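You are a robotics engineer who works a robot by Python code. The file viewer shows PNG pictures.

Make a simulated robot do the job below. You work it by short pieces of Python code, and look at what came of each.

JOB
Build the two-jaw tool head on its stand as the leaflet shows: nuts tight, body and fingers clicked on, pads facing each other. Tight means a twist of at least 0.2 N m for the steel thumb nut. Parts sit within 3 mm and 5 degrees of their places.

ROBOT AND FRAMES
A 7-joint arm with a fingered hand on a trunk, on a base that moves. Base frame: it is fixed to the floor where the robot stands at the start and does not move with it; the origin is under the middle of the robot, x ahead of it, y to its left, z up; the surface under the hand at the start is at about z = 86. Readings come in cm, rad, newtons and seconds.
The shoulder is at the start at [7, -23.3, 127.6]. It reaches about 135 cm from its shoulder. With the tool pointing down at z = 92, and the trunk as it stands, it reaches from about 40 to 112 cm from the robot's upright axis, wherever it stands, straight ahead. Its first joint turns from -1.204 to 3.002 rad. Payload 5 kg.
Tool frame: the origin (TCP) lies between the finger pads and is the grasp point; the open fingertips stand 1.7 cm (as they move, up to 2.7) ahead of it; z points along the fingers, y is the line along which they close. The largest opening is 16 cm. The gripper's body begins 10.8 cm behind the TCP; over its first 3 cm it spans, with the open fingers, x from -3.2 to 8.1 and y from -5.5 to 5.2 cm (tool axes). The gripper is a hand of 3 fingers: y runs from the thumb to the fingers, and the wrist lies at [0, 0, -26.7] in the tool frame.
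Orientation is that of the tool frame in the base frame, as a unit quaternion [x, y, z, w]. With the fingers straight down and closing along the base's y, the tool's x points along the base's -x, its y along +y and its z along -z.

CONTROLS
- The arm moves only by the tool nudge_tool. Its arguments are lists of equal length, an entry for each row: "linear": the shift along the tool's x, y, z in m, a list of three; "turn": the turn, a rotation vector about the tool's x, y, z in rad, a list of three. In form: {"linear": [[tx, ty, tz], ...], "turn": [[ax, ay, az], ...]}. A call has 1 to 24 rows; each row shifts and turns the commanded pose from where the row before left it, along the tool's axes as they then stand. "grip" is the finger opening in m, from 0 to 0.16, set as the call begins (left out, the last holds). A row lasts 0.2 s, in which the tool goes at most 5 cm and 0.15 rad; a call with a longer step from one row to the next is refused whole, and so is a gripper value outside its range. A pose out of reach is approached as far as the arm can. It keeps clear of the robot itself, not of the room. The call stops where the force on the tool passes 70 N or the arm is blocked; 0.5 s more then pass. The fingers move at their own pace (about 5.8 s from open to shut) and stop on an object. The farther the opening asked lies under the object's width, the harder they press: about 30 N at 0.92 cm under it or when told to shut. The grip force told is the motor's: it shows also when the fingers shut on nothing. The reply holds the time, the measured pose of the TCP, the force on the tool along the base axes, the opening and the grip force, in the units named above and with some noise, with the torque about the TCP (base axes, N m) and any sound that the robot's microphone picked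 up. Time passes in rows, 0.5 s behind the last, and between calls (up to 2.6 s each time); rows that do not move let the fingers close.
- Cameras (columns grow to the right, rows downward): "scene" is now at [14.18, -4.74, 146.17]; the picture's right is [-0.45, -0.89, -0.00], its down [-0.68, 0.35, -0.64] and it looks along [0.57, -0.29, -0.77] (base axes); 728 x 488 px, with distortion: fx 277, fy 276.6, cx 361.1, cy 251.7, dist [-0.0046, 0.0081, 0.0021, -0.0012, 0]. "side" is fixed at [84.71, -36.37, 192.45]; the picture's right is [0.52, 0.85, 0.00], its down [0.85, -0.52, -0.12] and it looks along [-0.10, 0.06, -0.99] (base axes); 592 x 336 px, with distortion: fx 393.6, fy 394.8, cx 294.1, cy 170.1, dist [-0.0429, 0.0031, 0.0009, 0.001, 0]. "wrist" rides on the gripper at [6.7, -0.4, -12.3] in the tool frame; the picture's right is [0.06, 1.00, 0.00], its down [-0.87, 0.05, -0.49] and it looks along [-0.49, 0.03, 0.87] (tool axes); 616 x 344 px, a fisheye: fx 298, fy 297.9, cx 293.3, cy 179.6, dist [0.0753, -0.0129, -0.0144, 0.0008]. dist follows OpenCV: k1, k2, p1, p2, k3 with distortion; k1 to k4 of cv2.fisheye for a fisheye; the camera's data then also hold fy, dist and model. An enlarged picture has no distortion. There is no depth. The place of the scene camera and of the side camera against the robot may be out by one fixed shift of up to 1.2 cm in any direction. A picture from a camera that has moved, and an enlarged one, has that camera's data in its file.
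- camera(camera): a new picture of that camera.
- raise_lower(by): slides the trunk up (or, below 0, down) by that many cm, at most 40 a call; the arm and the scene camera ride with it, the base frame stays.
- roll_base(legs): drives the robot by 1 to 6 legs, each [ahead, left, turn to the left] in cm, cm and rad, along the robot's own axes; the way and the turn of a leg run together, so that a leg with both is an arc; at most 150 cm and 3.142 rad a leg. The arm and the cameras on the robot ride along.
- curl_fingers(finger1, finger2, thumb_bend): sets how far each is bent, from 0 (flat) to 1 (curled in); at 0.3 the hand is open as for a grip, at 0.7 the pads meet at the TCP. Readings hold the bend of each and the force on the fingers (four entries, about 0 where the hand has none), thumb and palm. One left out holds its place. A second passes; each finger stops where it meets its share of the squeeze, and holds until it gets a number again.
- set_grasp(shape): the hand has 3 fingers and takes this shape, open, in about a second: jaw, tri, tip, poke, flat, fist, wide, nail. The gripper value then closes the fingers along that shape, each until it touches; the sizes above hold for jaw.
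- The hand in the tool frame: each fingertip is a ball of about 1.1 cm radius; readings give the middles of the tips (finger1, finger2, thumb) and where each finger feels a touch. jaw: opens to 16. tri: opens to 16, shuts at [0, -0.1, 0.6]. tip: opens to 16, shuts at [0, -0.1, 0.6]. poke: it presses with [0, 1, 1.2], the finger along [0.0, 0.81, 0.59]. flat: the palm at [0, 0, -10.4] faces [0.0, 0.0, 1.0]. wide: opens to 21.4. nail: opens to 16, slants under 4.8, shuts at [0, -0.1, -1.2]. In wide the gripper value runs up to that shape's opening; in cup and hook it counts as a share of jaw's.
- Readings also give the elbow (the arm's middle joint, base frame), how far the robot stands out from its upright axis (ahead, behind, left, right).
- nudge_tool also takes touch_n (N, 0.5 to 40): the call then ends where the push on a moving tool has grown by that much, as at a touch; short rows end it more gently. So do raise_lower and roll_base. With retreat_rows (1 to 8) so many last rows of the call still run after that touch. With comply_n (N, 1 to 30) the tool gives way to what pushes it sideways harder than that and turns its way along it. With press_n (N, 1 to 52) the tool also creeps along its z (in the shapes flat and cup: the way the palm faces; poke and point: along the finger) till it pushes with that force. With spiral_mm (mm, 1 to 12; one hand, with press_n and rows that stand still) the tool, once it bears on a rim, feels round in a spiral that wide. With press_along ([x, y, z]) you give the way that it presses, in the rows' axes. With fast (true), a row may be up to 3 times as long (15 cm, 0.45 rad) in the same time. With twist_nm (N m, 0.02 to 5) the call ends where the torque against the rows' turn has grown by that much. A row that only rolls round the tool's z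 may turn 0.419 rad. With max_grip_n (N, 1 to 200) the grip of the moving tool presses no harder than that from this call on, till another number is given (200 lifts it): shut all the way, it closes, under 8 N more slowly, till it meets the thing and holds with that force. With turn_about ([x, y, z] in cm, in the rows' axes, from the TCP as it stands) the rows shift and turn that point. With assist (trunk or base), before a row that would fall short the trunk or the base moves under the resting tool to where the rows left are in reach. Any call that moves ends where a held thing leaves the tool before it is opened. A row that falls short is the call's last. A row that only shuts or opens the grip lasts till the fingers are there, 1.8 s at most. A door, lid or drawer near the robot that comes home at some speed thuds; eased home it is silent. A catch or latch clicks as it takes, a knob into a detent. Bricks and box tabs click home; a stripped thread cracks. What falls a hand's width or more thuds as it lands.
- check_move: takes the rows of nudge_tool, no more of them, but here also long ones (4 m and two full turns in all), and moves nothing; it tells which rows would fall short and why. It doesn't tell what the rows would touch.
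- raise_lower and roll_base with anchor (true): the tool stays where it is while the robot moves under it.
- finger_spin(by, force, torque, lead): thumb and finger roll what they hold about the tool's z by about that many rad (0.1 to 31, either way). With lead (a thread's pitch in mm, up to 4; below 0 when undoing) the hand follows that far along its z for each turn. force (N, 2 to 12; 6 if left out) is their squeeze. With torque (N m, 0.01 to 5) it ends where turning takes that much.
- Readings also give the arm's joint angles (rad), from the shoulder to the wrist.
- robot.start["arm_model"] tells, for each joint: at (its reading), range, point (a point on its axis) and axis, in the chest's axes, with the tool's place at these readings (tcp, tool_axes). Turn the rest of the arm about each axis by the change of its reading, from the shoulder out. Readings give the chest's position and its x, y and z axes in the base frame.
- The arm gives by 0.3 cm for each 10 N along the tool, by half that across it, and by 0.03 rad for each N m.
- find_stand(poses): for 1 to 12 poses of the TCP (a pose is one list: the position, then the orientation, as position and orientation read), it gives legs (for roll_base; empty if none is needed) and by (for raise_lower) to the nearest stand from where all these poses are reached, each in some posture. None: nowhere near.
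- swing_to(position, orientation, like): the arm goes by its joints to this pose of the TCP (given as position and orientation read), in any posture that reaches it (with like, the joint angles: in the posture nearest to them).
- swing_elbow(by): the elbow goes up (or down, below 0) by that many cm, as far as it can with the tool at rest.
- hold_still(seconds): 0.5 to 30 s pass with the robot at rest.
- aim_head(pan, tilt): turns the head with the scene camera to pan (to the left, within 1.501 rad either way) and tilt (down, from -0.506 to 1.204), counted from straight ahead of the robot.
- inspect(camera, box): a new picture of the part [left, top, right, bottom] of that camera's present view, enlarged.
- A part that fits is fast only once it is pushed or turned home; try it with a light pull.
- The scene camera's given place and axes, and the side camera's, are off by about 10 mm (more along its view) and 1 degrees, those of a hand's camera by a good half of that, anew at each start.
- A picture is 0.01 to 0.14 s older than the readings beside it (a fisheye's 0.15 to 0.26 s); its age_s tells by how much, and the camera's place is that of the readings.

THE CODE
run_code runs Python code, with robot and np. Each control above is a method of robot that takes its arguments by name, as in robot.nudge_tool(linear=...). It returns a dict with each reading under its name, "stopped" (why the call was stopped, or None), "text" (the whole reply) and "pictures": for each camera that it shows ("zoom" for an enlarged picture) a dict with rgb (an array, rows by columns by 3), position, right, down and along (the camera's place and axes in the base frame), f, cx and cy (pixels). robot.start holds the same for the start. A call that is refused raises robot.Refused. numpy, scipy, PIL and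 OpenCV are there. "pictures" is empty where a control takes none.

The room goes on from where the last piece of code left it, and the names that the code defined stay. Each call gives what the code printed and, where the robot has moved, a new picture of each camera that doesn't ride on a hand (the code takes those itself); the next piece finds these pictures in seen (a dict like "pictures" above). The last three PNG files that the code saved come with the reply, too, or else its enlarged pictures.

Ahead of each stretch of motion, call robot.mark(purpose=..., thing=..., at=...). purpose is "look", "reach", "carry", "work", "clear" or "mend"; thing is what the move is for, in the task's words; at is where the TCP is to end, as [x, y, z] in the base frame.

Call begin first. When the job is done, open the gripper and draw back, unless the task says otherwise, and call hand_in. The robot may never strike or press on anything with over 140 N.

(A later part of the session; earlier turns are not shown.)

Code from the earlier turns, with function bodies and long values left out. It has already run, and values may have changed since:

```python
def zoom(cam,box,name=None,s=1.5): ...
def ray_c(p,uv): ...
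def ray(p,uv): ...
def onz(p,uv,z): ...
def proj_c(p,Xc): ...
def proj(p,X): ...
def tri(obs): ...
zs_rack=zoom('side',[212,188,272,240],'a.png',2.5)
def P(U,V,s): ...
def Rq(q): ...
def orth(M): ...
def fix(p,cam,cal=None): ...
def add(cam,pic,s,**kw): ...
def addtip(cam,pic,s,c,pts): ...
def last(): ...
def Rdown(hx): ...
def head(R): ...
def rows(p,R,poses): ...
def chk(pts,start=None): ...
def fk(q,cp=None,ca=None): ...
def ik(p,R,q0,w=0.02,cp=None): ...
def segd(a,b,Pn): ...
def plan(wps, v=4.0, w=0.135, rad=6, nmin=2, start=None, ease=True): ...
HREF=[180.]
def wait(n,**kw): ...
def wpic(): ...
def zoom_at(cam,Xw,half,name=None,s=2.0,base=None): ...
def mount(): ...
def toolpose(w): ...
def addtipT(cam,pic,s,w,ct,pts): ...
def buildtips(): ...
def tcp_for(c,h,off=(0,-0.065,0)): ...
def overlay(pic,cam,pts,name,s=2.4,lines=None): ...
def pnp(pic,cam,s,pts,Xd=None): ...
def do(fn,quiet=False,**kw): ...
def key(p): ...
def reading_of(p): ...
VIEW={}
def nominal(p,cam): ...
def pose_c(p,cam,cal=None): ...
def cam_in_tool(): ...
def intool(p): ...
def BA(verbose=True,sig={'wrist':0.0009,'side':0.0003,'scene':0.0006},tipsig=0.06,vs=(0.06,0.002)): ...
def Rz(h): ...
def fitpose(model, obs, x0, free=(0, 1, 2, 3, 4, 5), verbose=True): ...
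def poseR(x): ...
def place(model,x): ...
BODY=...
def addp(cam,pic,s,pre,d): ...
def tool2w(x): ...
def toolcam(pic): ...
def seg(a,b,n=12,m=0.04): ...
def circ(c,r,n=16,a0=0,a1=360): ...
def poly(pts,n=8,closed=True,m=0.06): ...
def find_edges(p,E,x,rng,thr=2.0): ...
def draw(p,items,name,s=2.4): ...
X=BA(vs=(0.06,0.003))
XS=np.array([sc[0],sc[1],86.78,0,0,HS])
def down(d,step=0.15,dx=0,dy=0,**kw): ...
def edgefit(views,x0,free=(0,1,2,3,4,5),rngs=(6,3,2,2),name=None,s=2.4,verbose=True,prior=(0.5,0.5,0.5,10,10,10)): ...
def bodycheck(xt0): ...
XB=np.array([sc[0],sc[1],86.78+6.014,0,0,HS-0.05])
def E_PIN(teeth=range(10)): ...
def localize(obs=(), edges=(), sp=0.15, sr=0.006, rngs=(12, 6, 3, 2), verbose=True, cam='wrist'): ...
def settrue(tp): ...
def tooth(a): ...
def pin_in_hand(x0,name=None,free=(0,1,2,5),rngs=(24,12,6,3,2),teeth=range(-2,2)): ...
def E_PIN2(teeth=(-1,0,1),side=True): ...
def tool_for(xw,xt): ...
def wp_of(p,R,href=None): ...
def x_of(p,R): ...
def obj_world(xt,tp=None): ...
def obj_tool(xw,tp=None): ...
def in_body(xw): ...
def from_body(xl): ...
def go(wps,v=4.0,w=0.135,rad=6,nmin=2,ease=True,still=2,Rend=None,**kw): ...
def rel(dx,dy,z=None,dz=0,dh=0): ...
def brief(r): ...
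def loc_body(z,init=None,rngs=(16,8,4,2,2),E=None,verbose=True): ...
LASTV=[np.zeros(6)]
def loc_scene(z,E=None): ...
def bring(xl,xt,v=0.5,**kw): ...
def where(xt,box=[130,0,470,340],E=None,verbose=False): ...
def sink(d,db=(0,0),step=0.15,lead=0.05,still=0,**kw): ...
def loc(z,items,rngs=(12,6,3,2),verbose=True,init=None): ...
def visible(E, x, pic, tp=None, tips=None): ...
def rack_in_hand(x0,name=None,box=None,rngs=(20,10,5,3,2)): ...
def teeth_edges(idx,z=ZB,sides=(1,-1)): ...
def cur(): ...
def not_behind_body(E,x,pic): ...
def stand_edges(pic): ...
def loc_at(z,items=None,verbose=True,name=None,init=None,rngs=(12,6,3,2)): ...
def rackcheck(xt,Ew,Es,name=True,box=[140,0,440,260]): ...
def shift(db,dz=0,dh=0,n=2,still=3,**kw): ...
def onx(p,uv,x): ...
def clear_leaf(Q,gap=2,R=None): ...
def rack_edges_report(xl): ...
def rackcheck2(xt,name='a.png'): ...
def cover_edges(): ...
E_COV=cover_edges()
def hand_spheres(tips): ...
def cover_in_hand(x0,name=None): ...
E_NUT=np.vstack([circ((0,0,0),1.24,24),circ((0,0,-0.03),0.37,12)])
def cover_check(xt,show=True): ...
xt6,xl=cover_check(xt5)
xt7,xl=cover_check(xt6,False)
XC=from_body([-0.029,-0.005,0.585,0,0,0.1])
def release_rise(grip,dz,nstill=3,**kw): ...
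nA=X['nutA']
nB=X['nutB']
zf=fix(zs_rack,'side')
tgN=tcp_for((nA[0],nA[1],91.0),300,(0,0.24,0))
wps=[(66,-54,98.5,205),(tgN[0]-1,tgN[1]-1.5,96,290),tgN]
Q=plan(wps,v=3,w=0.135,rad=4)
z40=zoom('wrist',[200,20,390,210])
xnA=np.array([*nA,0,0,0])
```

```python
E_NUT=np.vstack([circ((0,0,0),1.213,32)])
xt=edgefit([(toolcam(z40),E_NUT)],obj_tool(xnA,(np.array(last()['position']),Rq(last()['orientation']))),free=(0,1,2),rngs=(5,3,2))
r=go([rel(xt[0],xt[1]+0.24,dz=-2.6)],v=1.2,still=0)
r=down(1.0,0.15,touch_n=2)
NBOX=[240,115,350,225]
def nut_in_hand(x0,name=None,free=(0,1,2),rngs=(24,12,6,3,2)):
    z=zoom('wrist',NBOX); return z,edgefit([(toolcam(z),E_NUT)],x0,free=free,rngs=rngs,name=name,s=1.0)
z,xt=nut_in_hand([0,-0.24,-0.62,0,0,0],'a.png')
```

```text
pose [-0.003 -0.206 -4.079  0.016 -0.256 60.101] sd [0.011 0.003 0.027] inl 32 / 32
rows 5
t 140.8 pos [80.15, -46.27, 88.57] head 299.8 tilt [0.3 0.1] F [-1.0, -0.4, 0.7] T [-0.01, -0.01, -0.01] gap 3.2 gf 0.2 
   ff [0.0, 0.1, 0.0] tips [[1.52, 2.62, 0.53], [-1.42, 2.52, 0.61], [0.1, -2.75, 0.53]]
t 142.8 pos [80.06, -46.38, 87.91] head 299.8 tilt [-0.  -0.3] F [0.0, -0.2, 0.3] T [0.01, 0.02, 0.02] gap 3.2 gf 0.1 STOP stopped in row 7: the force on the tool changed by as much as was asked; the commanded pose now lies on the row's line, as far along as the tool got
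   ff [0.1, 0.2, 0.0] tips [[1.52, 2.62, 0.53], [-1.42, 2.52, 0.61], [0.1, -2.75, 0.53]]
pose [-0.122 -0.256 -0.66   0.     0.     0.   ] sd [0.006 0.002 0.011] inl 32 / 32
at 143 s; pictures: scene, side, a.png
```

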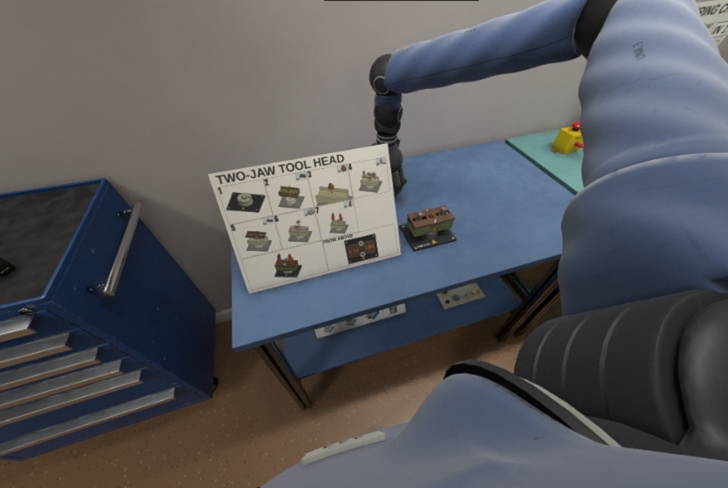

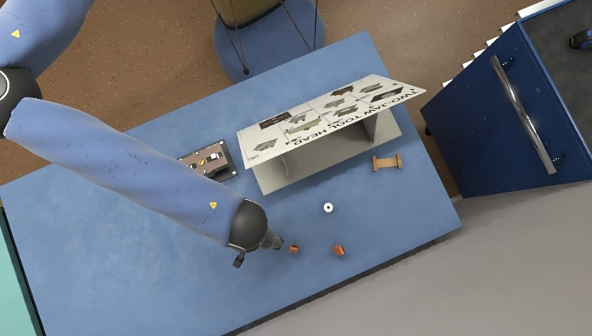

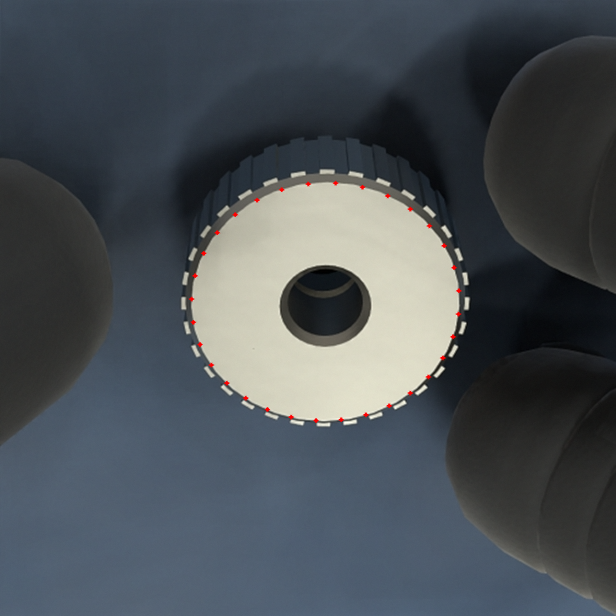

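```python
r=wait(5,grip=0.0125)
z,xt1=nut_in_hand(xt)
robot.mark(purpose='carry',thing='thumb nut',at=[60.5,-49.7,96.0])
r=go([rel(0,0,dz=1.2)],v=0.7,Rend='keep',still=3)
z,xt2=nut_in_hand(xt1,'a.png')
```

```text
t 144.7 pos [80.02, -46.23, 87.84] head 299.8 tilt [-0.  -0.3] F [0.02, 0.22, 0.11] T [0.02, -0.01, -0.02] gap 1.7 gf 14.7 
   ff [5.6, 5.4, 11.0] tips [[1.54, 1.82, 0.58], [-1.46, 1.63, 0.54], [0.02, -1.84, 0.39]]
    {'touch': [[0.94, 1.24, 0.49], [-0.81, 1.09, 0.49], [-0.04, -0.86, 0.38]]}
pose [ 0.231 -0.196 -0.135  0.     0.     0.   ] sd [0.011 0.003 0.022] inl 14 / 32
rows 7
t 146.2 pos [80.11, -46.39, 89.07] head 299.8 tilt [-0.  -0.3] F [0.06, 0.23, -0.15] T [0.02, 0.0, -0.02] gap 1.64 gf 12.0 
   ff [5.4, 5.4, 10.6] tips [[1.54, 1.82, 0.58], [-1.55, 1.62, 0.53], [0.02, -1.84, 0.39]]
    {'touch': [[0.84, 1.18, 0.57], [-0.87, 1.13, 0.6], [0.03, -0.91, 0.41]]}
pose [ 0.239 -0.188 -0.161  0.     0.     0.   ] sd [0.013 0.004 0.028] inl 10 / 32
at 146 s; pictures: scene, side, a.png
```

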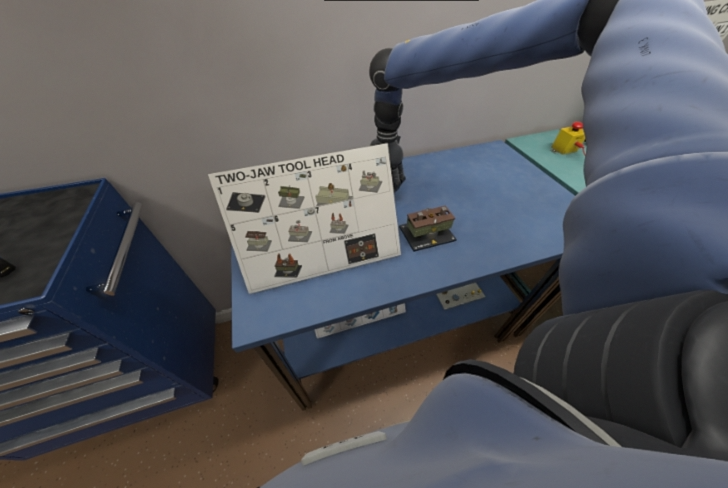

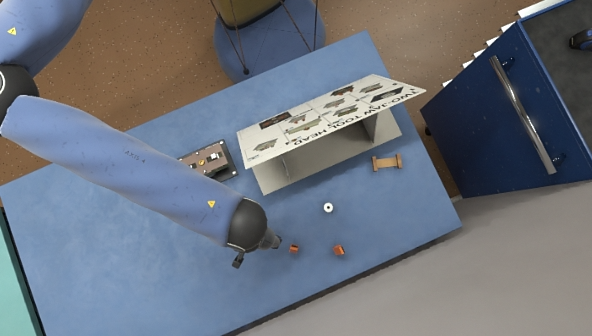

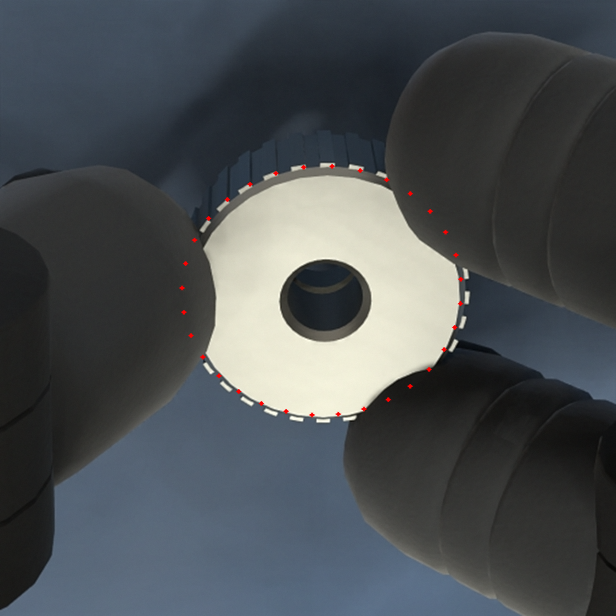

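```python
E_NUT=np.vstack([circ((0,0,0),0.415,24),circ((0,0,0),1.213,12,-20,50),circ((0,0,0),1.213,12,130,195),circ((0,0,0),1.213,5,255,285)])
xtn=edgefit([(toolcam(z),E_NUT)],[0,-0.25,-0.55,0,0,0],free=(0,1,2),rngs=(5,3,2))
E_COV2=np.vstack([E_COV,circ((0.029,-2.545,0.915),0.19,10),circ((0.029,2.555,0.915),0.19,10)])
SB=place(BODY,XB)['studB']; SF=place(BODY,XB)['studF']
tg=tcp_for((SB[0]-0.1,SB[1],SB[2]+0.6+1.33+0.55),385,(0,0.25,0)); c=rel(0,0)
wps=[(c[0]-1,c[1]-3,97,315),(68,-54,97.8,350),(tg[0],tg[1],97.8,384),tg]
Q=plan(wps,v=3,w=0.135,rad=4); print(clear_leaf(Q,1.5)); chk(wps)
r=go(wps,v=3,w=0.135,rad=4,still=3)
def loc_top(name=None,init=None,rngs=(14,7,3,2),verbose=True):
    z=zoom('wrist',[130,0,470,320]); VIEW[key(z)]=(LASTV[0] if init is None else np.array(init,float)).copy(); f=fix(z,'wrist')
    items=[(E_COV2,XC),(not_behind_body(stand_edges(f),XS,f),XS)]
    loc_at(z,items,verbose=False,init=init,rngs=rngs); tp=loc_at(z,items,verbose=verbose,name=name,rngs=(5,3,2)); return z
z=loc_top('a.png',[0.1,0,0,0,0,0]); print(in_body(obj_world(xtn)))
zc=zoom_at('scene',(58,-49.3,93),(30,20)); localize(edges=[(zc,E_COV2,XC)],rngs=(5,3,2),sp=0.03,sr=0.001,cam='scene',verbose=False)
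zcb=zoom_at('scene',SB+[0,0,1],(15,10)); draw(fix(zcb,'scene'),[(np.vstack([circ((0,0,0),1.213,32),circ((0,0,0),0.415,16),circ((0,0,-1.26),1.3,32)]),obj_world(xtn))],'b.png',1.0)
```

```text
pose [-0.018 -0.246 -0.559  0.     0.     0.   ] sd [0.009 0.002 0.017] inl 50 / 53
[8.9 8.2 7.7 7.8 8.2 8.3 7.8 7.6 7.4 7.1 6.2 5.6 5.7 4.9 4.7]
every row is in reach
fingertips at the last pose, as now bent (base frame): [[62.2, -50.3, 96.2], [59.4, -51.4, 96.2], [59.3, -47.7, 96.4]]
rows 18
t 149.9 pos [60.0, -49.17, 96.75] head 25.1 tilt [0.1 0.1] F [0.15, 0.2, -0.42] T [0.01, 0.0, -0.01] gap 1.64 gf 11.7 
   ff [5.4, 5.4, 10.4] tips [[1.54, 1.82, 0.58], [-1.55, 1.62, 0.53], [0.02, -1.84, 0.39]]
    {'touch': [[0.86, 1.19, 0.63], [-0.93, 1.06, 0.59], [0.01, -0.88, 0.37]]}
view [ 0.303 -0.211 -0.072] [ 0.06  -0.104  0.033] sd [0.066 0.043 0.062 0.113 0.27  0.096] inl 92 / 94
true tcp [ 60.327 -49.371  96.664] head 25.10 tilt [0.191 0.196]
[ -0.04    2.448   3.311   0.161   0.221 123.152]
at 150 s; pictures: scene, side, a.png, b.png
```

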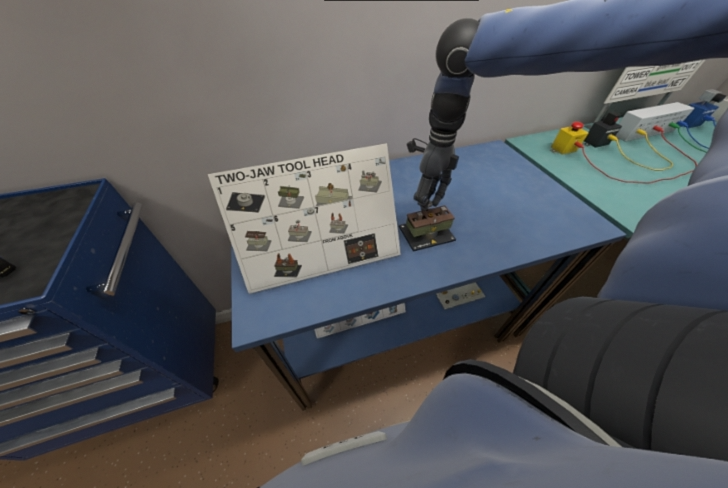

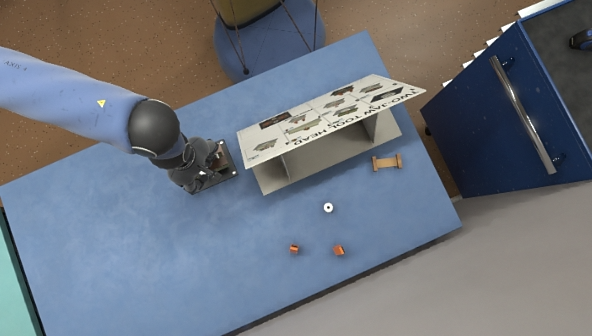

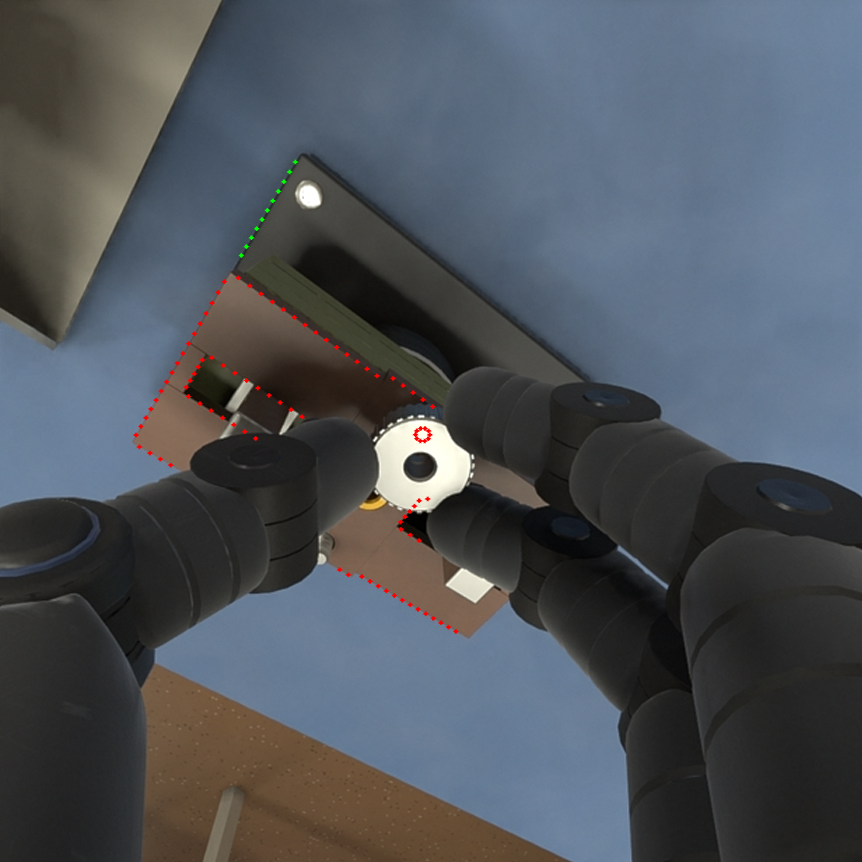

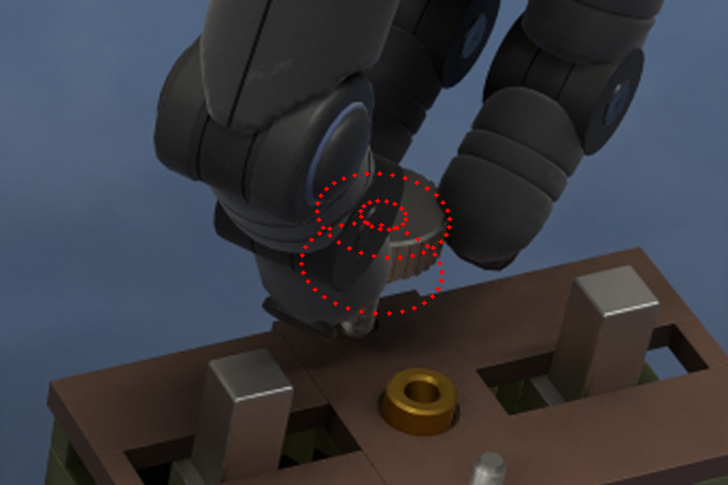

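```python
import inspect as _insp
r=last(); print({k:r[k] for k in r if k not in('pictures','text')})
print(r['text'])
```

```text
{'stopped': None, 'time': 149.9, 'position': [60.0, -49.17, 96.75], 'orientation': [0.976, 0.217, 0.001, -0.001], 'wrist_force': [0.6, -0.2, -0.3], 'mean force': [0.15, 0.2, -0.42], 'torque': [0.01, 0.0, -0.01], 'finger_gap': 1.64, 'gripper_force': 11.7, 'shape': 'tip', 'bend': [0.67, 0.67, 0.66], 'finger forces': [5.4, 5.4, 0.0, 0.0, 10.4, 0.0], 'fingertips': [[1.54, 1.82, 0.58], [-1.55, 1.62, 0.53], [0.02, -1.84, 0.39]], 'touch': [[0.86, 1.19, 0.63], [-0.93, 1.06, 0.59], [0.01, -0.88, 0.37]], 'joint angles': [2.278, 1.194, -2.33, 2.091, -1.372, 0.162, -2.759], 'elbow': [26.0, -74.56, 141.07], "joints allow a turn about the tool's z of": [5.76, -0.175], 'trunk travel left (down, up)': [-66.7, 27.3], 'robot x, y, heading': [-0.19, 0.05, 0.0], 'stands out': [68.4, 28.0, 28.0, 85.0], 'chest position': [0.4, -0.69, 127.62], 'chest axes': [[1.0, 0.0, -0.0031], [0.0001, 1.0, 0.0056], [0.0031, -0.0056, 1.0]], 'head pan, tilt': [-0.469, 0.867]}
time: 149.9
position: [60.0, -49.17, 96.75]
orientation: [0.976, 0.217, 0.001, -0.001]
wrist_force: [0.6, -0.2, -0.3]
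mean force: [0.15, 0.2, -0.42]
torque: [0.01, 0.0, -0.01]
finger_gap: 1.64
gripper_force: 11.7
shape: tip
bend: [0.67, 0.67, 0.66]
finger forces: [5.4, 5.4, 0.0, 0.0, 10.4, 0.0]
fingertips: [[1.54, 1.82, 0.58], [-1.55, 1.62, 0.53], [0.02, -1.84, 0.39]]
touch: [[0.86, 1.19, 0.63], [-0.93, 1.06, 0.59], [0.01, -0.88, 0.37]]
joint angles: [2.278, 1.194, -2.33, 2.091, -1.372, 0.162, -2.759]
elbow: [26.0, -74.56, 141.07]
joints allow a turn about the tool's z of: [5.76, -0.175]
trunk travel left (down, up): [-66.7, 27.3]
robot x, y, heading: [-0.19, 0.05, 0.0]
stands out: [68.4, 28.0, 28.0, 85.0]
chest position: [0.4, -0.69, 127.62]
chest axes: [[1.0, 0.0, -0.0031], [0.0001, 1.0, 0.0056], [0.0031, -0.0056, 1.0]]
head pan, tilt: [-0.469, 0.867]
at 150 s; pictures: none, as the robot has not moved
```

```python
from PIL import Image
p=robot.camera(camera='wrist')['pictures']['wrist']
Image.fromarray(p['rgb']).resize((1232,688),Image.LANCZOS).save('w.png')
zz=zoom_at('scene',(60,-49.3,95),(24,18),name='sc.png',s=1.4)
print(xtn, XB, SB, SF, cur())
```

```text
[-0.018 -0.246 -0.559  0.     0.     0.   ] [ 57.987 -49.296  92.794   0.      0.    261.951] [ 60.512 -49.653  94.294] [ 55.462 -48.939  94.294] (array([ 60.327, -49.371,  96.664]), array([[ 0.906,  0.424,  0.003],
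       [ 0.424, -0.906,  0.003],
       [ 0.004, -0.002, -1.   ]]))
at 150 s; pictures: w.png, sc.png
```

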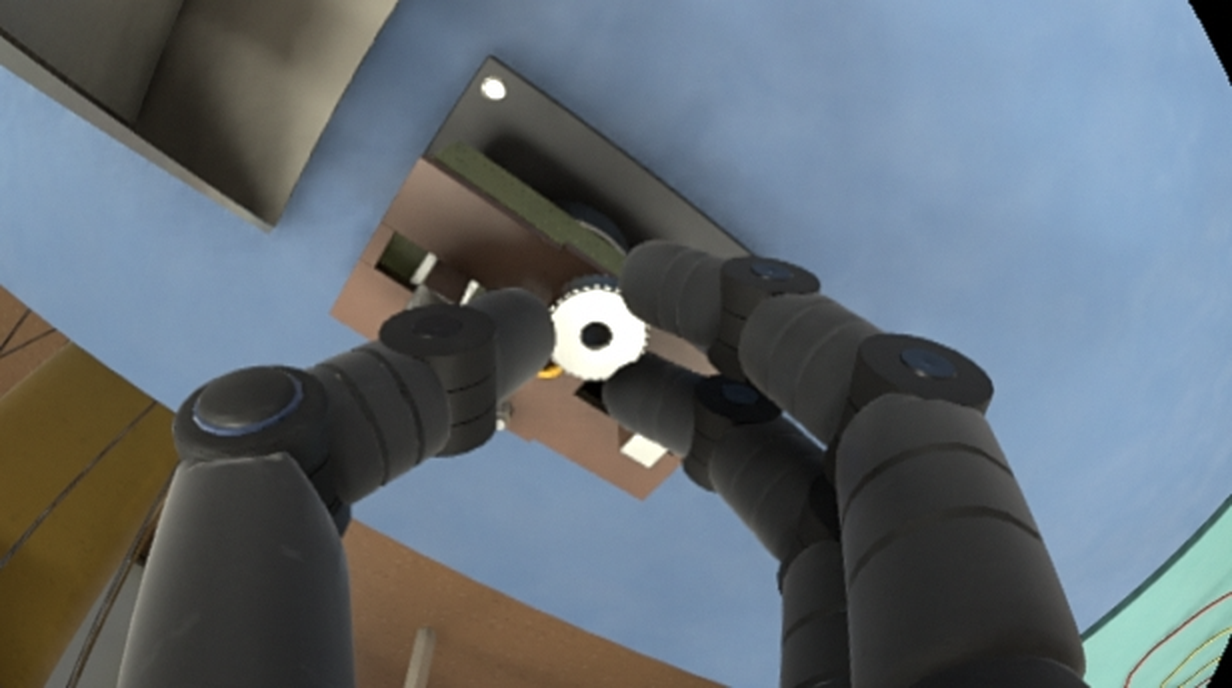

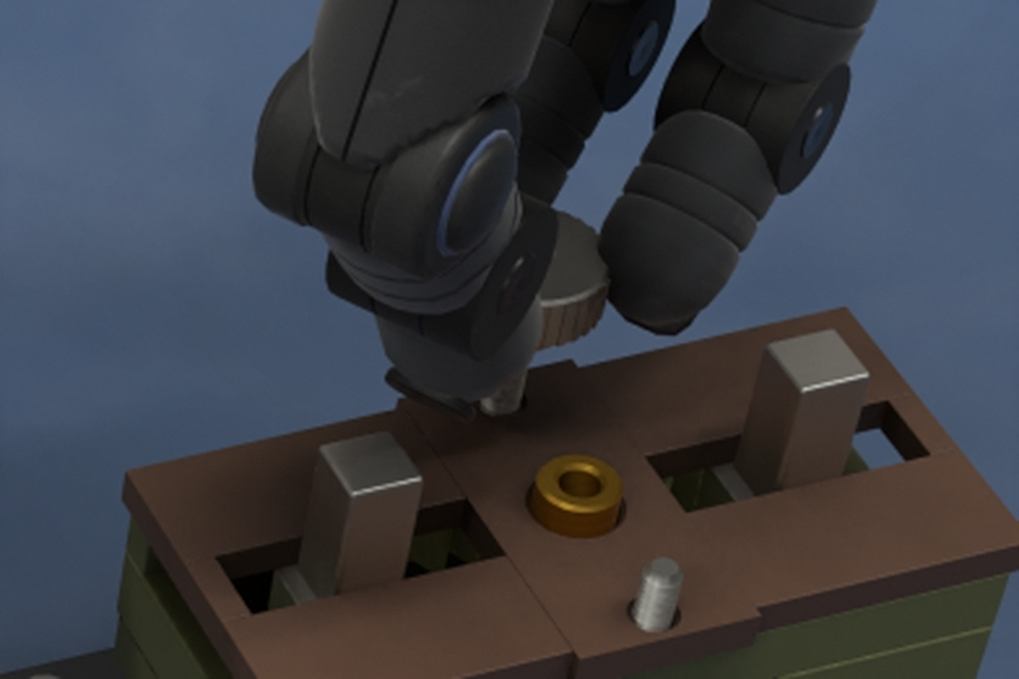

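```python
xtn=np.array([0.05,-0.26,-0.45,0,0,0.])
robot.mark(purpose='carry',thing='thumb nut',at=[60.1,-49.3,95.9])
r=sink(1.1,(0.07,0.05),step=0.1,touch_n=1.5)
print(r['text'])
print(in_body(obj_world(xtn)))
zz=zoom_at('scene',(60,-49.3,95),(24,18),name='sc.png',s=1.2)
```

```text
t 153.2 pos [60.18, -49.39, 95.59] head 25.1 tilt [0.1 0.1] F [-1.3, 0.7, -1.3] T [-0.02, -0.01, 0.01] gap 1.63 gf 12.5 STOP stopped in row 12: the force on the tool changed by as much as was asked; the commanded pose now lies on the row's line, as far along as the tool got
   ff [5.0, 4.9, 10.5] tips [[1.45, 1.76, 0.67], [-1.55, 1.62, 0.53], [-0.01, -1.88, 0.36]]
    {'touch': [[0.87, 1.18, 0.63], [-0.82, 1.0, 0.57], [0.03, -1.01, 0.47]]}
time: 153.2
position: [60.18, -49.39, 95.59]
orientation: [0.976, 0.217, 0.001, -0.001]
wrist_force: [-1.3, 0.7, -1.3]
torque: [-0.02, -0.01, 0.01]
finger_gap: 1.63
gripper_force: 12.5
shape: tip
bend: [0.67, 0.67, 0.66]
finger forces: [5.0, 4.9, 0.0, 0.0, 10.5, 0.0]
fingertips: [[1.45, 1.76, 0.67], [-1.55, 1.62, 0.53], [-0.01, -1.88, 0.36]]
touch: [[0.87, 1.18, 0.63], [-0.82, 1.0, 0.57], [0.03, -1.01, 0.47]]
joint angles: [2.257, 1.196, -2.332, 2.086, -1.358, 0.147, -2.763]
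elbow: [26.56, -74.61, 140.55]
joints allow a turn about the tool's z of: [5.76, -0.175]
trunk travel left (down, up): [-66.7, 27.3]
robot x, y, heading: [-0.19, 0.05, 0.0]
stands out: [68.4, 28.0, 28.0, 85.0]
chest position: [0.4, -0.69, 127.62]
chest axes: [[1.0, 0.0, -0.0031], [0.0, 1.0, 0.0056], [0.0031, -0.0056, 1.0]]
head pan, tilt: [-0.469, 0.867]
stopped in row 12: the force on the tool changed by as much as was asked; the commanded pose now lies on the row's line, as far along as the tool got
[  0.129   2.721   2.26    0.067   0.148 123.119]
at 153 s; pictures: scene, side, sc.png
```

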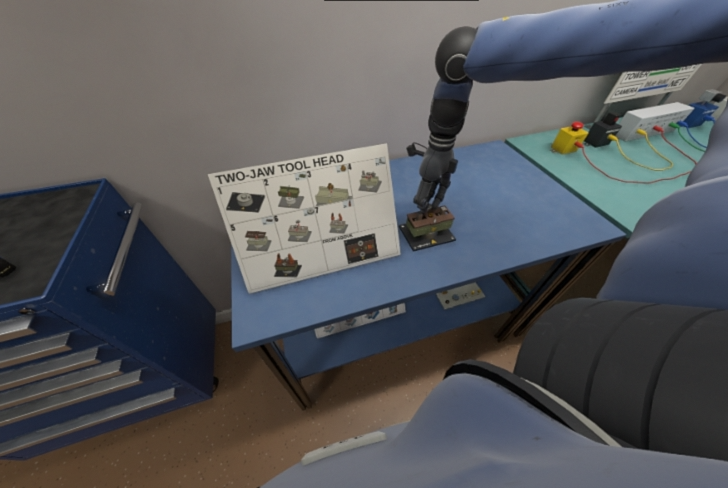

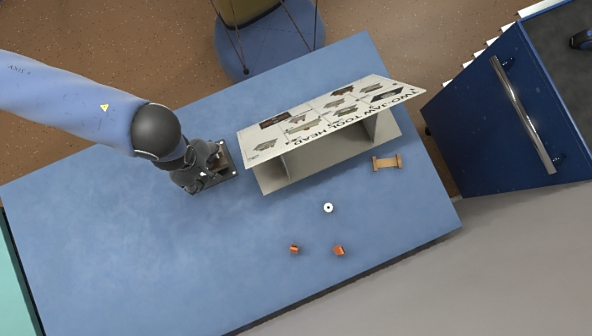

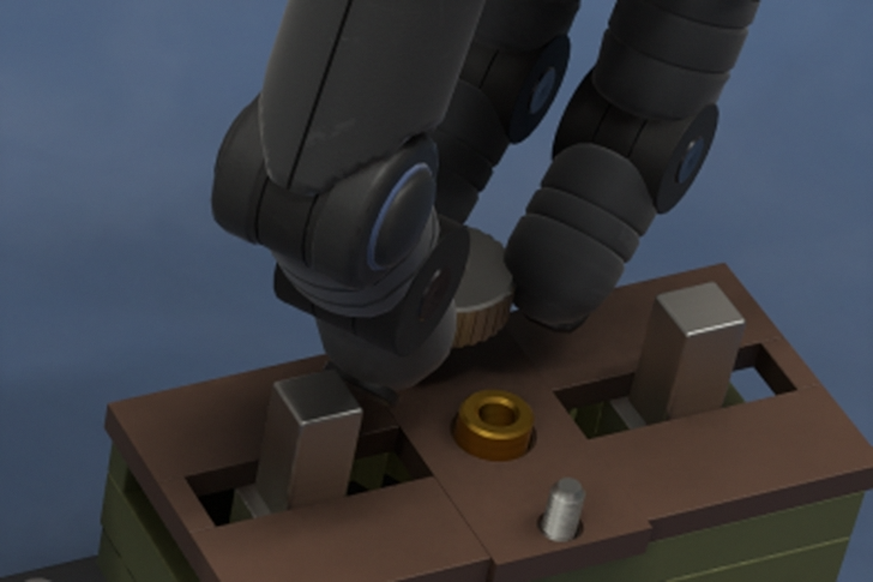

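```python
o=loc_top('lt.png')
print(cur())
x=nut_in_hand(xtn.copy(),'nh.png')
print(x)
print(in_body(obj_world(x)), in_body(obj_world(xtn)))
```

```text
view [ 0.142 -0.123  0.006] [ 0.022 -0.256  0.004] sd [0.044 0.034 0.037 0.094 0.186 0.077] inl 103 / 105
true tcp [ 60.378 -49.508  95.569] head 25.07 tilt [0.343 0.158]
(array([ 60.378, -49.508,  95.569]), array([[ 0.906,  0.424,  0.006],
       [ 0.424, -0.906,  0.003],
       [ 0.007,  0.   , -1.   ]]))
pose [-0.063 -0.221 -0.65   0.     0.     0.   ] sd [0.006 0.001 0.011] inl 53 / 53
({'position': array([ 66.03, -46.32, 107.96]), 'right': array([ 0.478, -0.878, -0.004]), 'down': array([-0.765, -0.418,  0.49 ]), 'along': array([-0.432, -0.231, -0.872]), 'f': 1633.6, 'cx': 298.3, 'cy': 362.6, 'age_s': 0.221, 'rgb': array([[[ 89,  76,  63],
        [ 93,  80,  68],
        [ 93,  81,  69],
        ...,
        [ 82,  83,  77],
        [ 82,  83,  77],
        [ 82,  82,  77]],

       [[ 94,  80,  68],
        [ 95,  82,  70],
        [ 95,  82,  71],
        ...,
        [ 83,  84,  78],
        [ 83,  84,  79],
        [ 84,  85,  80]],

       [[ 96,  81,  70],
        [ 95,  81,  70],
        [ 94,  81,  69],
        ...,
        [ 85,  85,  80],
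        [ 82,  83,  78],
        [ 82,  83,  79]],

       ...,

       [[116, 140, 167],
        [116, 140, 167],
        [115, 139, 165],
        ...,
        [ 37,  35,  33],
        [ 36,  35,  33],
        [ 37,  35,  33]],

       [[116, 139, 166],
        [116, 139, 166],
        [115, 138, 165],
        ...,
        [ 35,  34,  32],
        [ 36,  34,  33],
        [ 36,  35,  32]],

       [[118, 141, 167],
        [118, 140, 167],
        [117, 139, 165],
        ...,
        [ 35,  33,  33],
        [ 36,  34,  33],
        [ 36,  34,  32]]], shape=(616, 616, 3), dtype=uint8)}, array([-0.063, -0.221, -0.65 ,  0.   ,  0.   ,  0.   ]))
Traceback (most recent call last):
  File "code90", line 6, in <module>
    print(in_body(obj_world(x)), in_body(obj_world(xtn)))
                  ~~~~~~~~~^^^
  File "code46", line 14, in obj_world
    p,R=cur() if tp is None else tp; return x_of(p+R@F0.T@np.array(xt[:3]),R@F0.T@poseR(xt))
                                                          ~~~~~~~~^^^^^^^^
ValueError: setting an array element with a sequence. The requested array has an inhomogeneous shape after 1 dimensions. The detected shape was (2,) + inhomogeneous part.
at 153 s; pictures: lt.png, nh.png
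```

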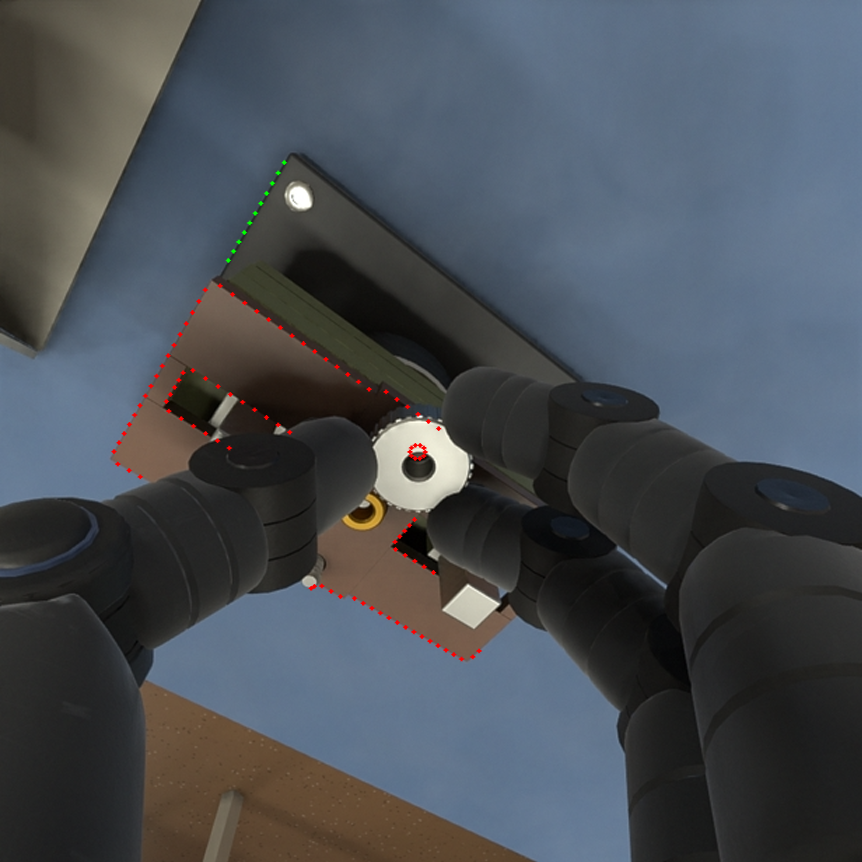

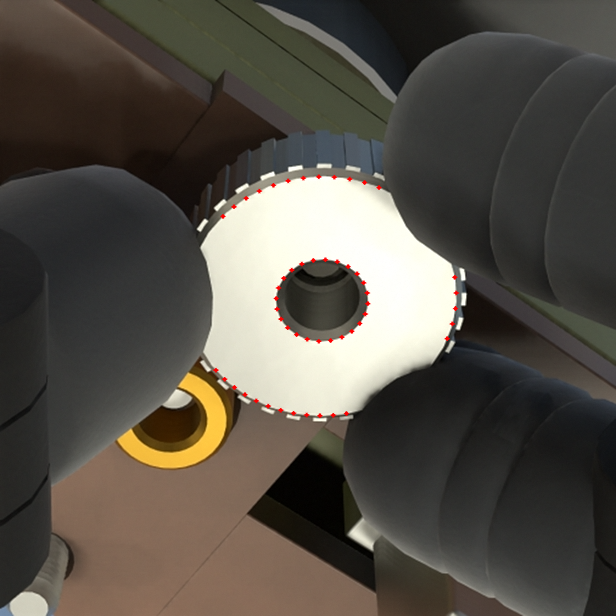

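```python
pn,xn=x
print(in_body(obj_world(xn)))
def nut_height(pic,xn,S):
    # intersect the ray to the nut's top centre with the stud axis
    pw=obj_world(xn)[:3]; p,R=cur(); tc=toolcam(pic); c=obj_world(np.r_[tc['position'],0,0,0])[:3]
    d=pw-c; t=((S[:2]-c[:2])@d[:2])/(d[:2]@d[:2]); q=c+t*d
    return in_body(np.r_[q,0,0,0])[:3], t
print(nut_height(pn,xn,SB))
print(in_body(np.r_[cur()[0],0,0,0]))
z=robot.inspect(camera='wrist',box=[268,135,328,195])['pictures']['zoom']
im=(255*(z['rgb']/255.)**0.6).astype(np.uint8)
Image.fromarray(im).save('z.png')
print(robot.check_move(linear=[[0,0,0]]*14,turn=[[0,0,0.4]]*14)['text'])
```

```text
[  0.093   2.469   2.124   0.317   0.205 123.123]
(array([0.017, 2.563, 2.363]), np.float64(0.981878644749976))
[-0.124  2.397  2.775  0.     0.    98.049]
every row is in reach
fingertips at the last pose, as now bent (base frame): [[62.3, -48.8, 95.1], [60.9, -51.5, 95.1], [58.4, -48.6, 95.3]]
at 153 s; pictures: scene, side, z.png
```

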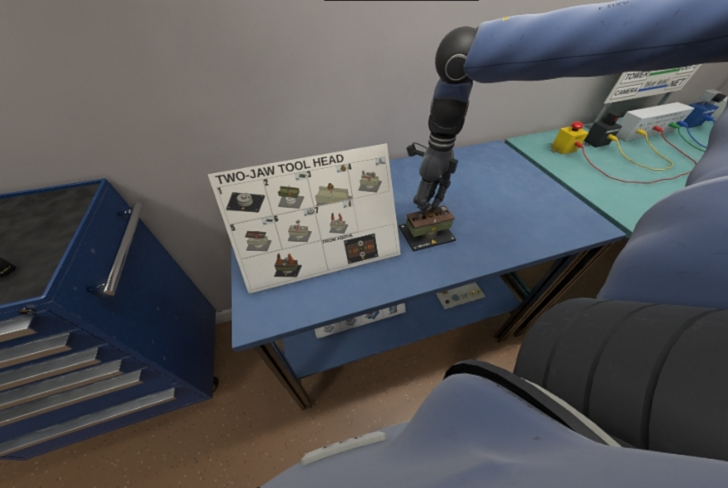

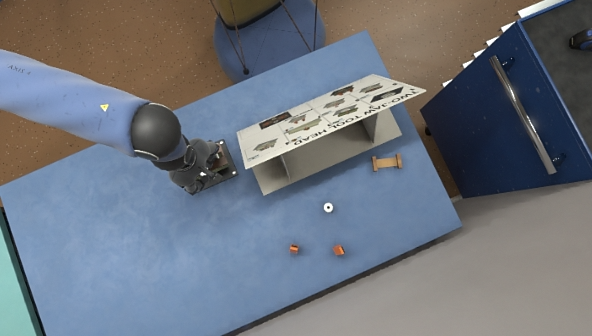

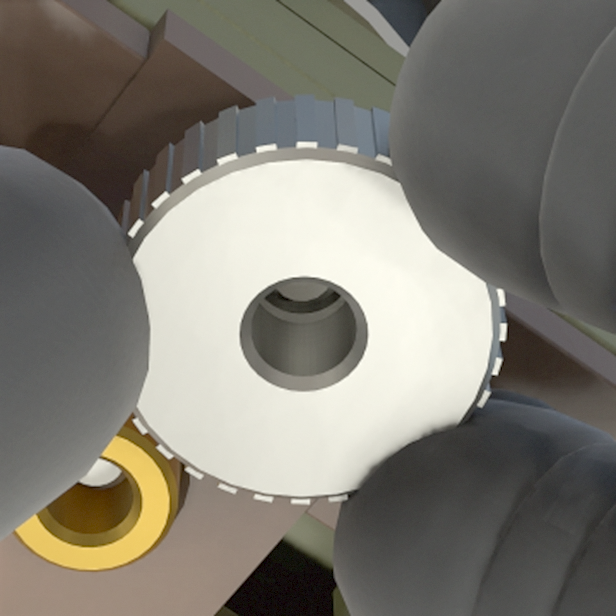

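```python
robot.mark(purpose='work',thing='thumb nut',at=[60.2,-49.4,95.5])
r=do(robot.nudge_tool,linear=[[0,0,0]]*9,turn=[[0,0,0]]*2+[[0,0,0.12]]*4+[[0,0,0]]*3,turn_about=[0.05,0.21,0],press_n=2.5,twist_nm=0.12)
HREF[0]=385-27.5
print(r['text'])
def look_nut(S,name='nh.png',x0=None):
    loc_top(None,verbose=False)
    pn,xn=nut_in_hand(np.array(xtn if x0 is None else x0,float),name)
    q,t=nut_height(pn,xn,S)
    print('TCP body',in_body(np.r_[cur()[0],0,0,0])[:3],'nut top',q,t)
    return pn,xn,q
pn,xn,q=look_nut(SB)
zz=zoom_at('scene',(60,-49.3,95),(24,18),name='sc.png',s=1.2)
```

```text
Traceback (most recent call last):
  File "code92", line 3, in <module>
    r=do(robot.nudge_tool,linear=[[0,0,0]]*9,turn=[[0,0,0]]*2+[[0,0,0.12]]*4+[[0,0,0]]*3,turn_about=[0.05,0.21,0],press_n=2.5,twist_nm=0.12)
  File "code21", line 4, in do
    r=getattr(robot,fn)(**kw); LOG.append(r)
      ~~~~~~~^^^^^^^^^^
TypeError: attribute name must be string, not 'function'
at 153 s; pictures: none, as the robot has not moved
```

```python
def look_nut(S,name='nh.png',x0=None):
    loc_top(None,verbose=False)
    pn,xn=nut_in_hand(np.array(xtn if x0 is None else x0,float),name)
    q,t=nut_height(pn,xn,S)
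    print('TCP body',in_body(np.r_[cur()[0],0,0,0])[:3],'nut top',q,t)
    return pn,xn,q
r=do('nudge_tool',linear=[[0,0,0]]*9,turn=[[0,0,0]]*2+[[0,0,0.12]]*4+[[0,0,0]]*3,turn_about=[0.05,0.21,0],press_n=2.5,twist_nm=0.12)
HREF[0]=385-27.5
print(r['text'])
pn,xn,q=look_nut(SB)
zz=zoom_at('scene',(60,-49.3,95),(24,18),name='sc.png',s=1.2)
```

```text
t 155.2 pos [60.17, -49.44, 95.54] head 357.7 tilt [ 0.1 -0. ] F [-1.01, 1.36, 1.37] T [-0.01, -0.02, 0.01] gap 1.71 gf 14.6 
   ff [6.7, 6.7, 13.8] tips [[1.46, 1.65, 0.54], [-1.46, 1.55, 0.47], [-0.01, -1.88, 0.36]]
    {'touch': [[0.89, 1.13, 0.48], [-0.85, 0.91, 0.51], [0.07, -1.06, 0.39]]}
time: 155.2
position: [60.17, -49.44, 95.54]
orientation: [1.0, -0.02, 0.001, 0.0]
wrist_force: [-0.4, 1.6, 2.0]
mean force: [-1.01, 1.36, 1.37]
torque: [-0.01, -0.02, 0.01]
finger_gap: 1.71
gripper_force: 14.6
shape: tip
bend: [0.67, 0.68, 0.66]
finger forces: [6.7, 6.7, 0.0, 0.0, 13.8, 0.0]
fingertips: [[1.46, 1.65, 0.54], [-1.46, 1.55, 0.47], [-0.01, -1.88, 0.36]]
touch: [[0.89, 1.13, 0.48], [-0.85, 0.91, 0.51], [0.07, -1.06, 0.39]]
joint angles: [2.222, 1.203, -2.288, 2.086, -1.377, 0.134, -2.285]
elbow: [26.77, -74.79, 139.46]
joints allow a turn about the tool's z of: [5.236, -0.698]
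trunk travel left (down, up): [-66.7, 27.3]
robot x, y, heading: [-0.19, 0.05, 0.0]
stands out: [69.2, 28.0, 28.0, 85.0]
chest position: [0.39, -0.66, 127.62]
chest axes: [[1.0, 0.0001, -0.003], [-0.0001, 1.0, 0.0054], [0.003, -0.0054, 1.0]]
head pan, tilt: [-0.469, 0.867]
pose [-0.056 -0.204 -0.565  0.     0.     0.   ] sd [0.006 0.001 0.011] inl 49 / 53
TCP body [-0.161  2.467  2.682] nut top [0.024 2.555 2.356] 0.981730326342615
at 155 s; pictures: scene, side, nh.png, sc.png
```

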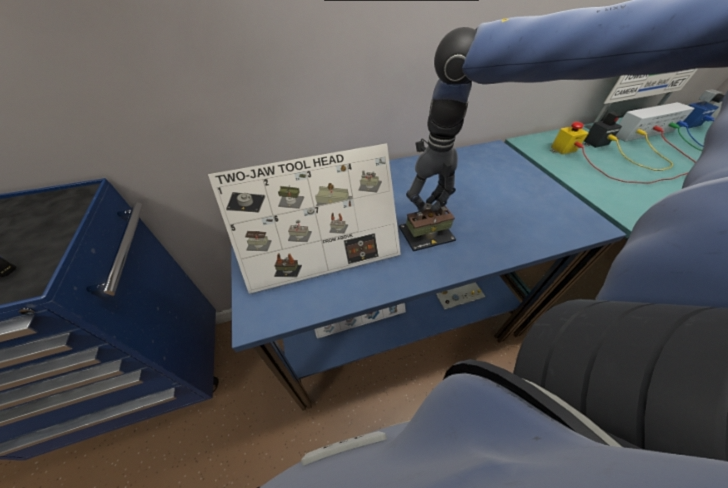

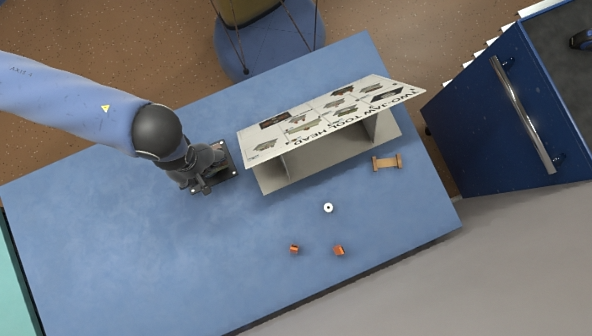

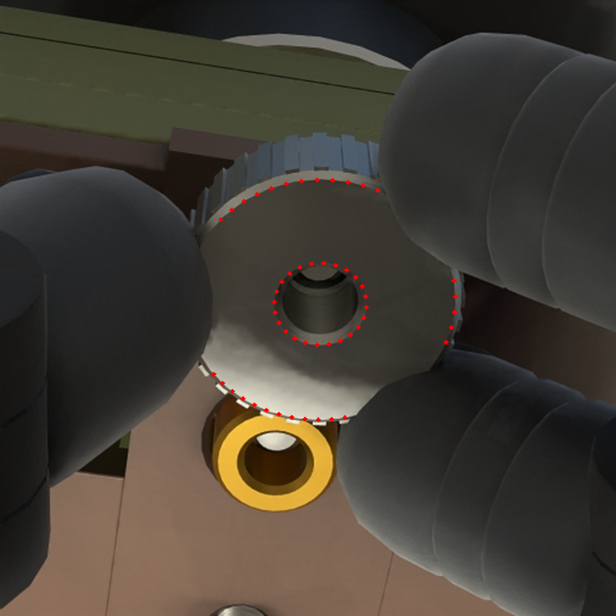

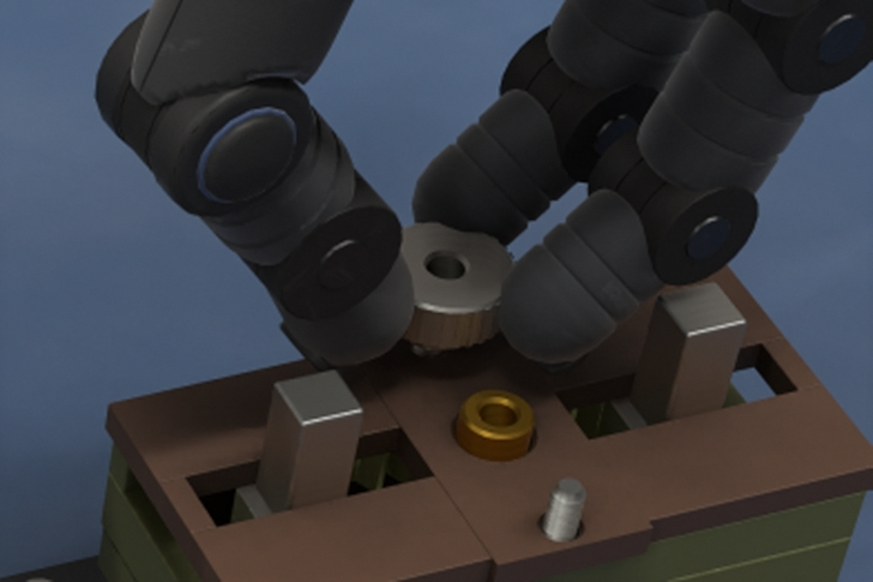

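```python
a=zoom_at('scene',(60.5,-49.65,94.2),(9,7),name=None)
b=zoom_at('scene',tuple(SF-[0,0,0.4]),(9,7),name=None)
c=robot.inspect(camera='scene',box=[280,208,320,250])['pictures']['zoom']
def gam(im,g=0.6): return (255*(im/255.)**g).astype(np.uint8)
ims=[Image.fromarray(gam(k['rgb'],g)) for k,g in((a,0.6),(b,0.6),(c,1))]
H=480; ims=[i.resize((int(i.width*H/i.height),H),Image.LANCZOS) for i in ims]
W=sum(i.width for i in ims); o=Image.new('RGB',(W,H)); xx=0
for i in ims: o.paste(i,(xx,0)); xx+=i.width
o.save('z.png')
z=robot.inspect(camera='wrist',box=[268,195,308,235])['pictures']['zoom']
Image.fromarray(gam(z['rgb'])).resize((400,400)).save('z2.png')
```

```text
at 155 s; pictures: z2.png
```

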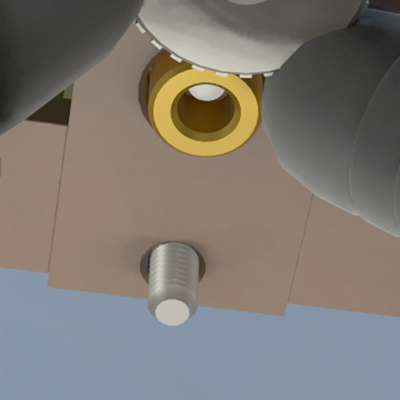

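```python
print(o.size)
ims[0].save('za.png'); ims[1].save('zb.png'); ims[2].save('zc.png')
```

```text
(2160, 480)
at 155 s; pictures: za.png, zb.png, zc.png
```

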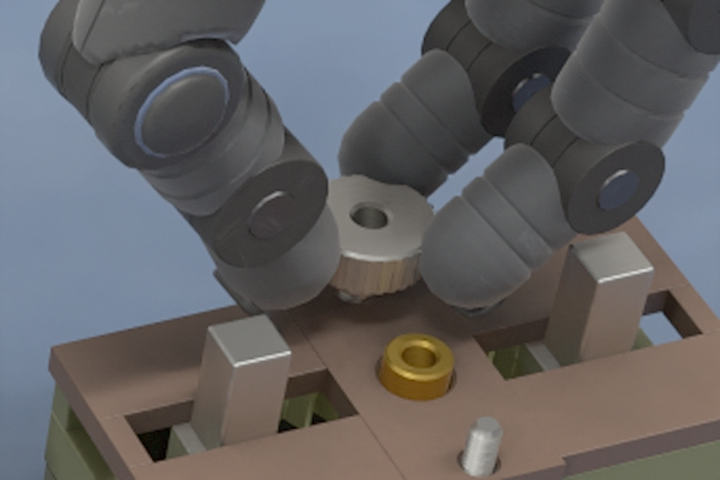

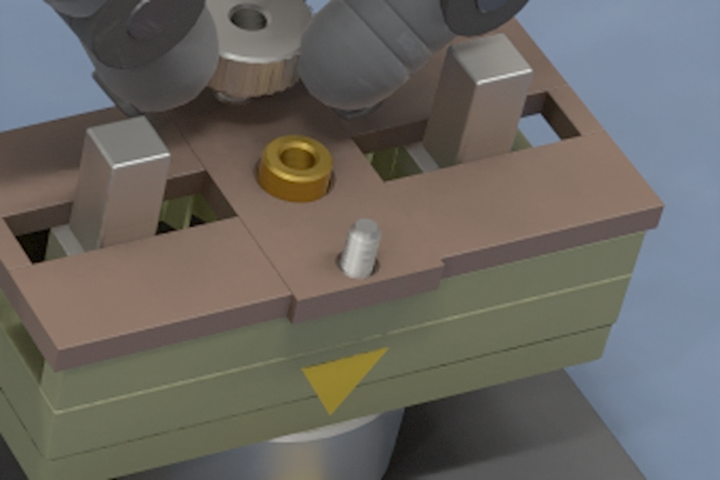

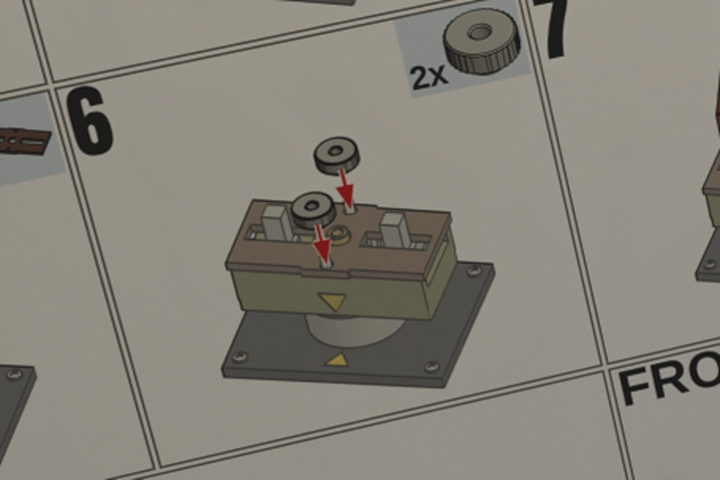

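```python
p_,R_=cur(); ft=np.array(last()['fingertips'])
def T2W(v): return p_+R_@np.array(v,float)
fa=fix(a,'scene')
import cv2
def pj(f,Xw):
    d=np.array(Xw)-f['position']; return np.array([f['cx']+f['f']*(d@f['right'])/(d@f['along']), f['cy']+f['f']*(d@f['down'])/(d@f['along'])])
im=gam(a['rgb'],0.5); s=3
im=cv2.resize(im,None,fx=s,fy=s,interpolation=cv2.INTER_CUBIC)
def dot(Xw,c,r=3):
    u=(pj(fa,Xw)+0.5)*s; cv2.circle(im,(int(u[0]),int(u[1])),r,c,-1)
for i in (1,2):
    c=T2W(ft[i]); u=(pj(fa,c)+0.5)*s; rad=fa['f']*1.0/((c-fa['position'])@fa['along'])*s
    cv2.circle(im,(int(u[0]),int(u[1])),int(rad),(255,0,0),1); dot(c,(255,0,0))
    sg=1 if i<2 else -1
    for dx in(-0.72,0.72):
        for dz,col in((1.0,(0,255,0)),(1.2,(255,255,0)),(1.4,(0,255,255))):
            dot(T2W(ft[i]+[dx,0.3*sg,dz]),col,2)
for zb in (0.585,1.5,2.36): dot(from_body([0,2.55,zb,0,0,0])[:3],(255,0,255))
dot(from_body([0,0,1.1,0,0,0])[:3],(255,0,255))
Image.fromarray(im[450:1250,550:1750]).save('ov.png')
```

```text
at 155 s; pictures: ov.png
```

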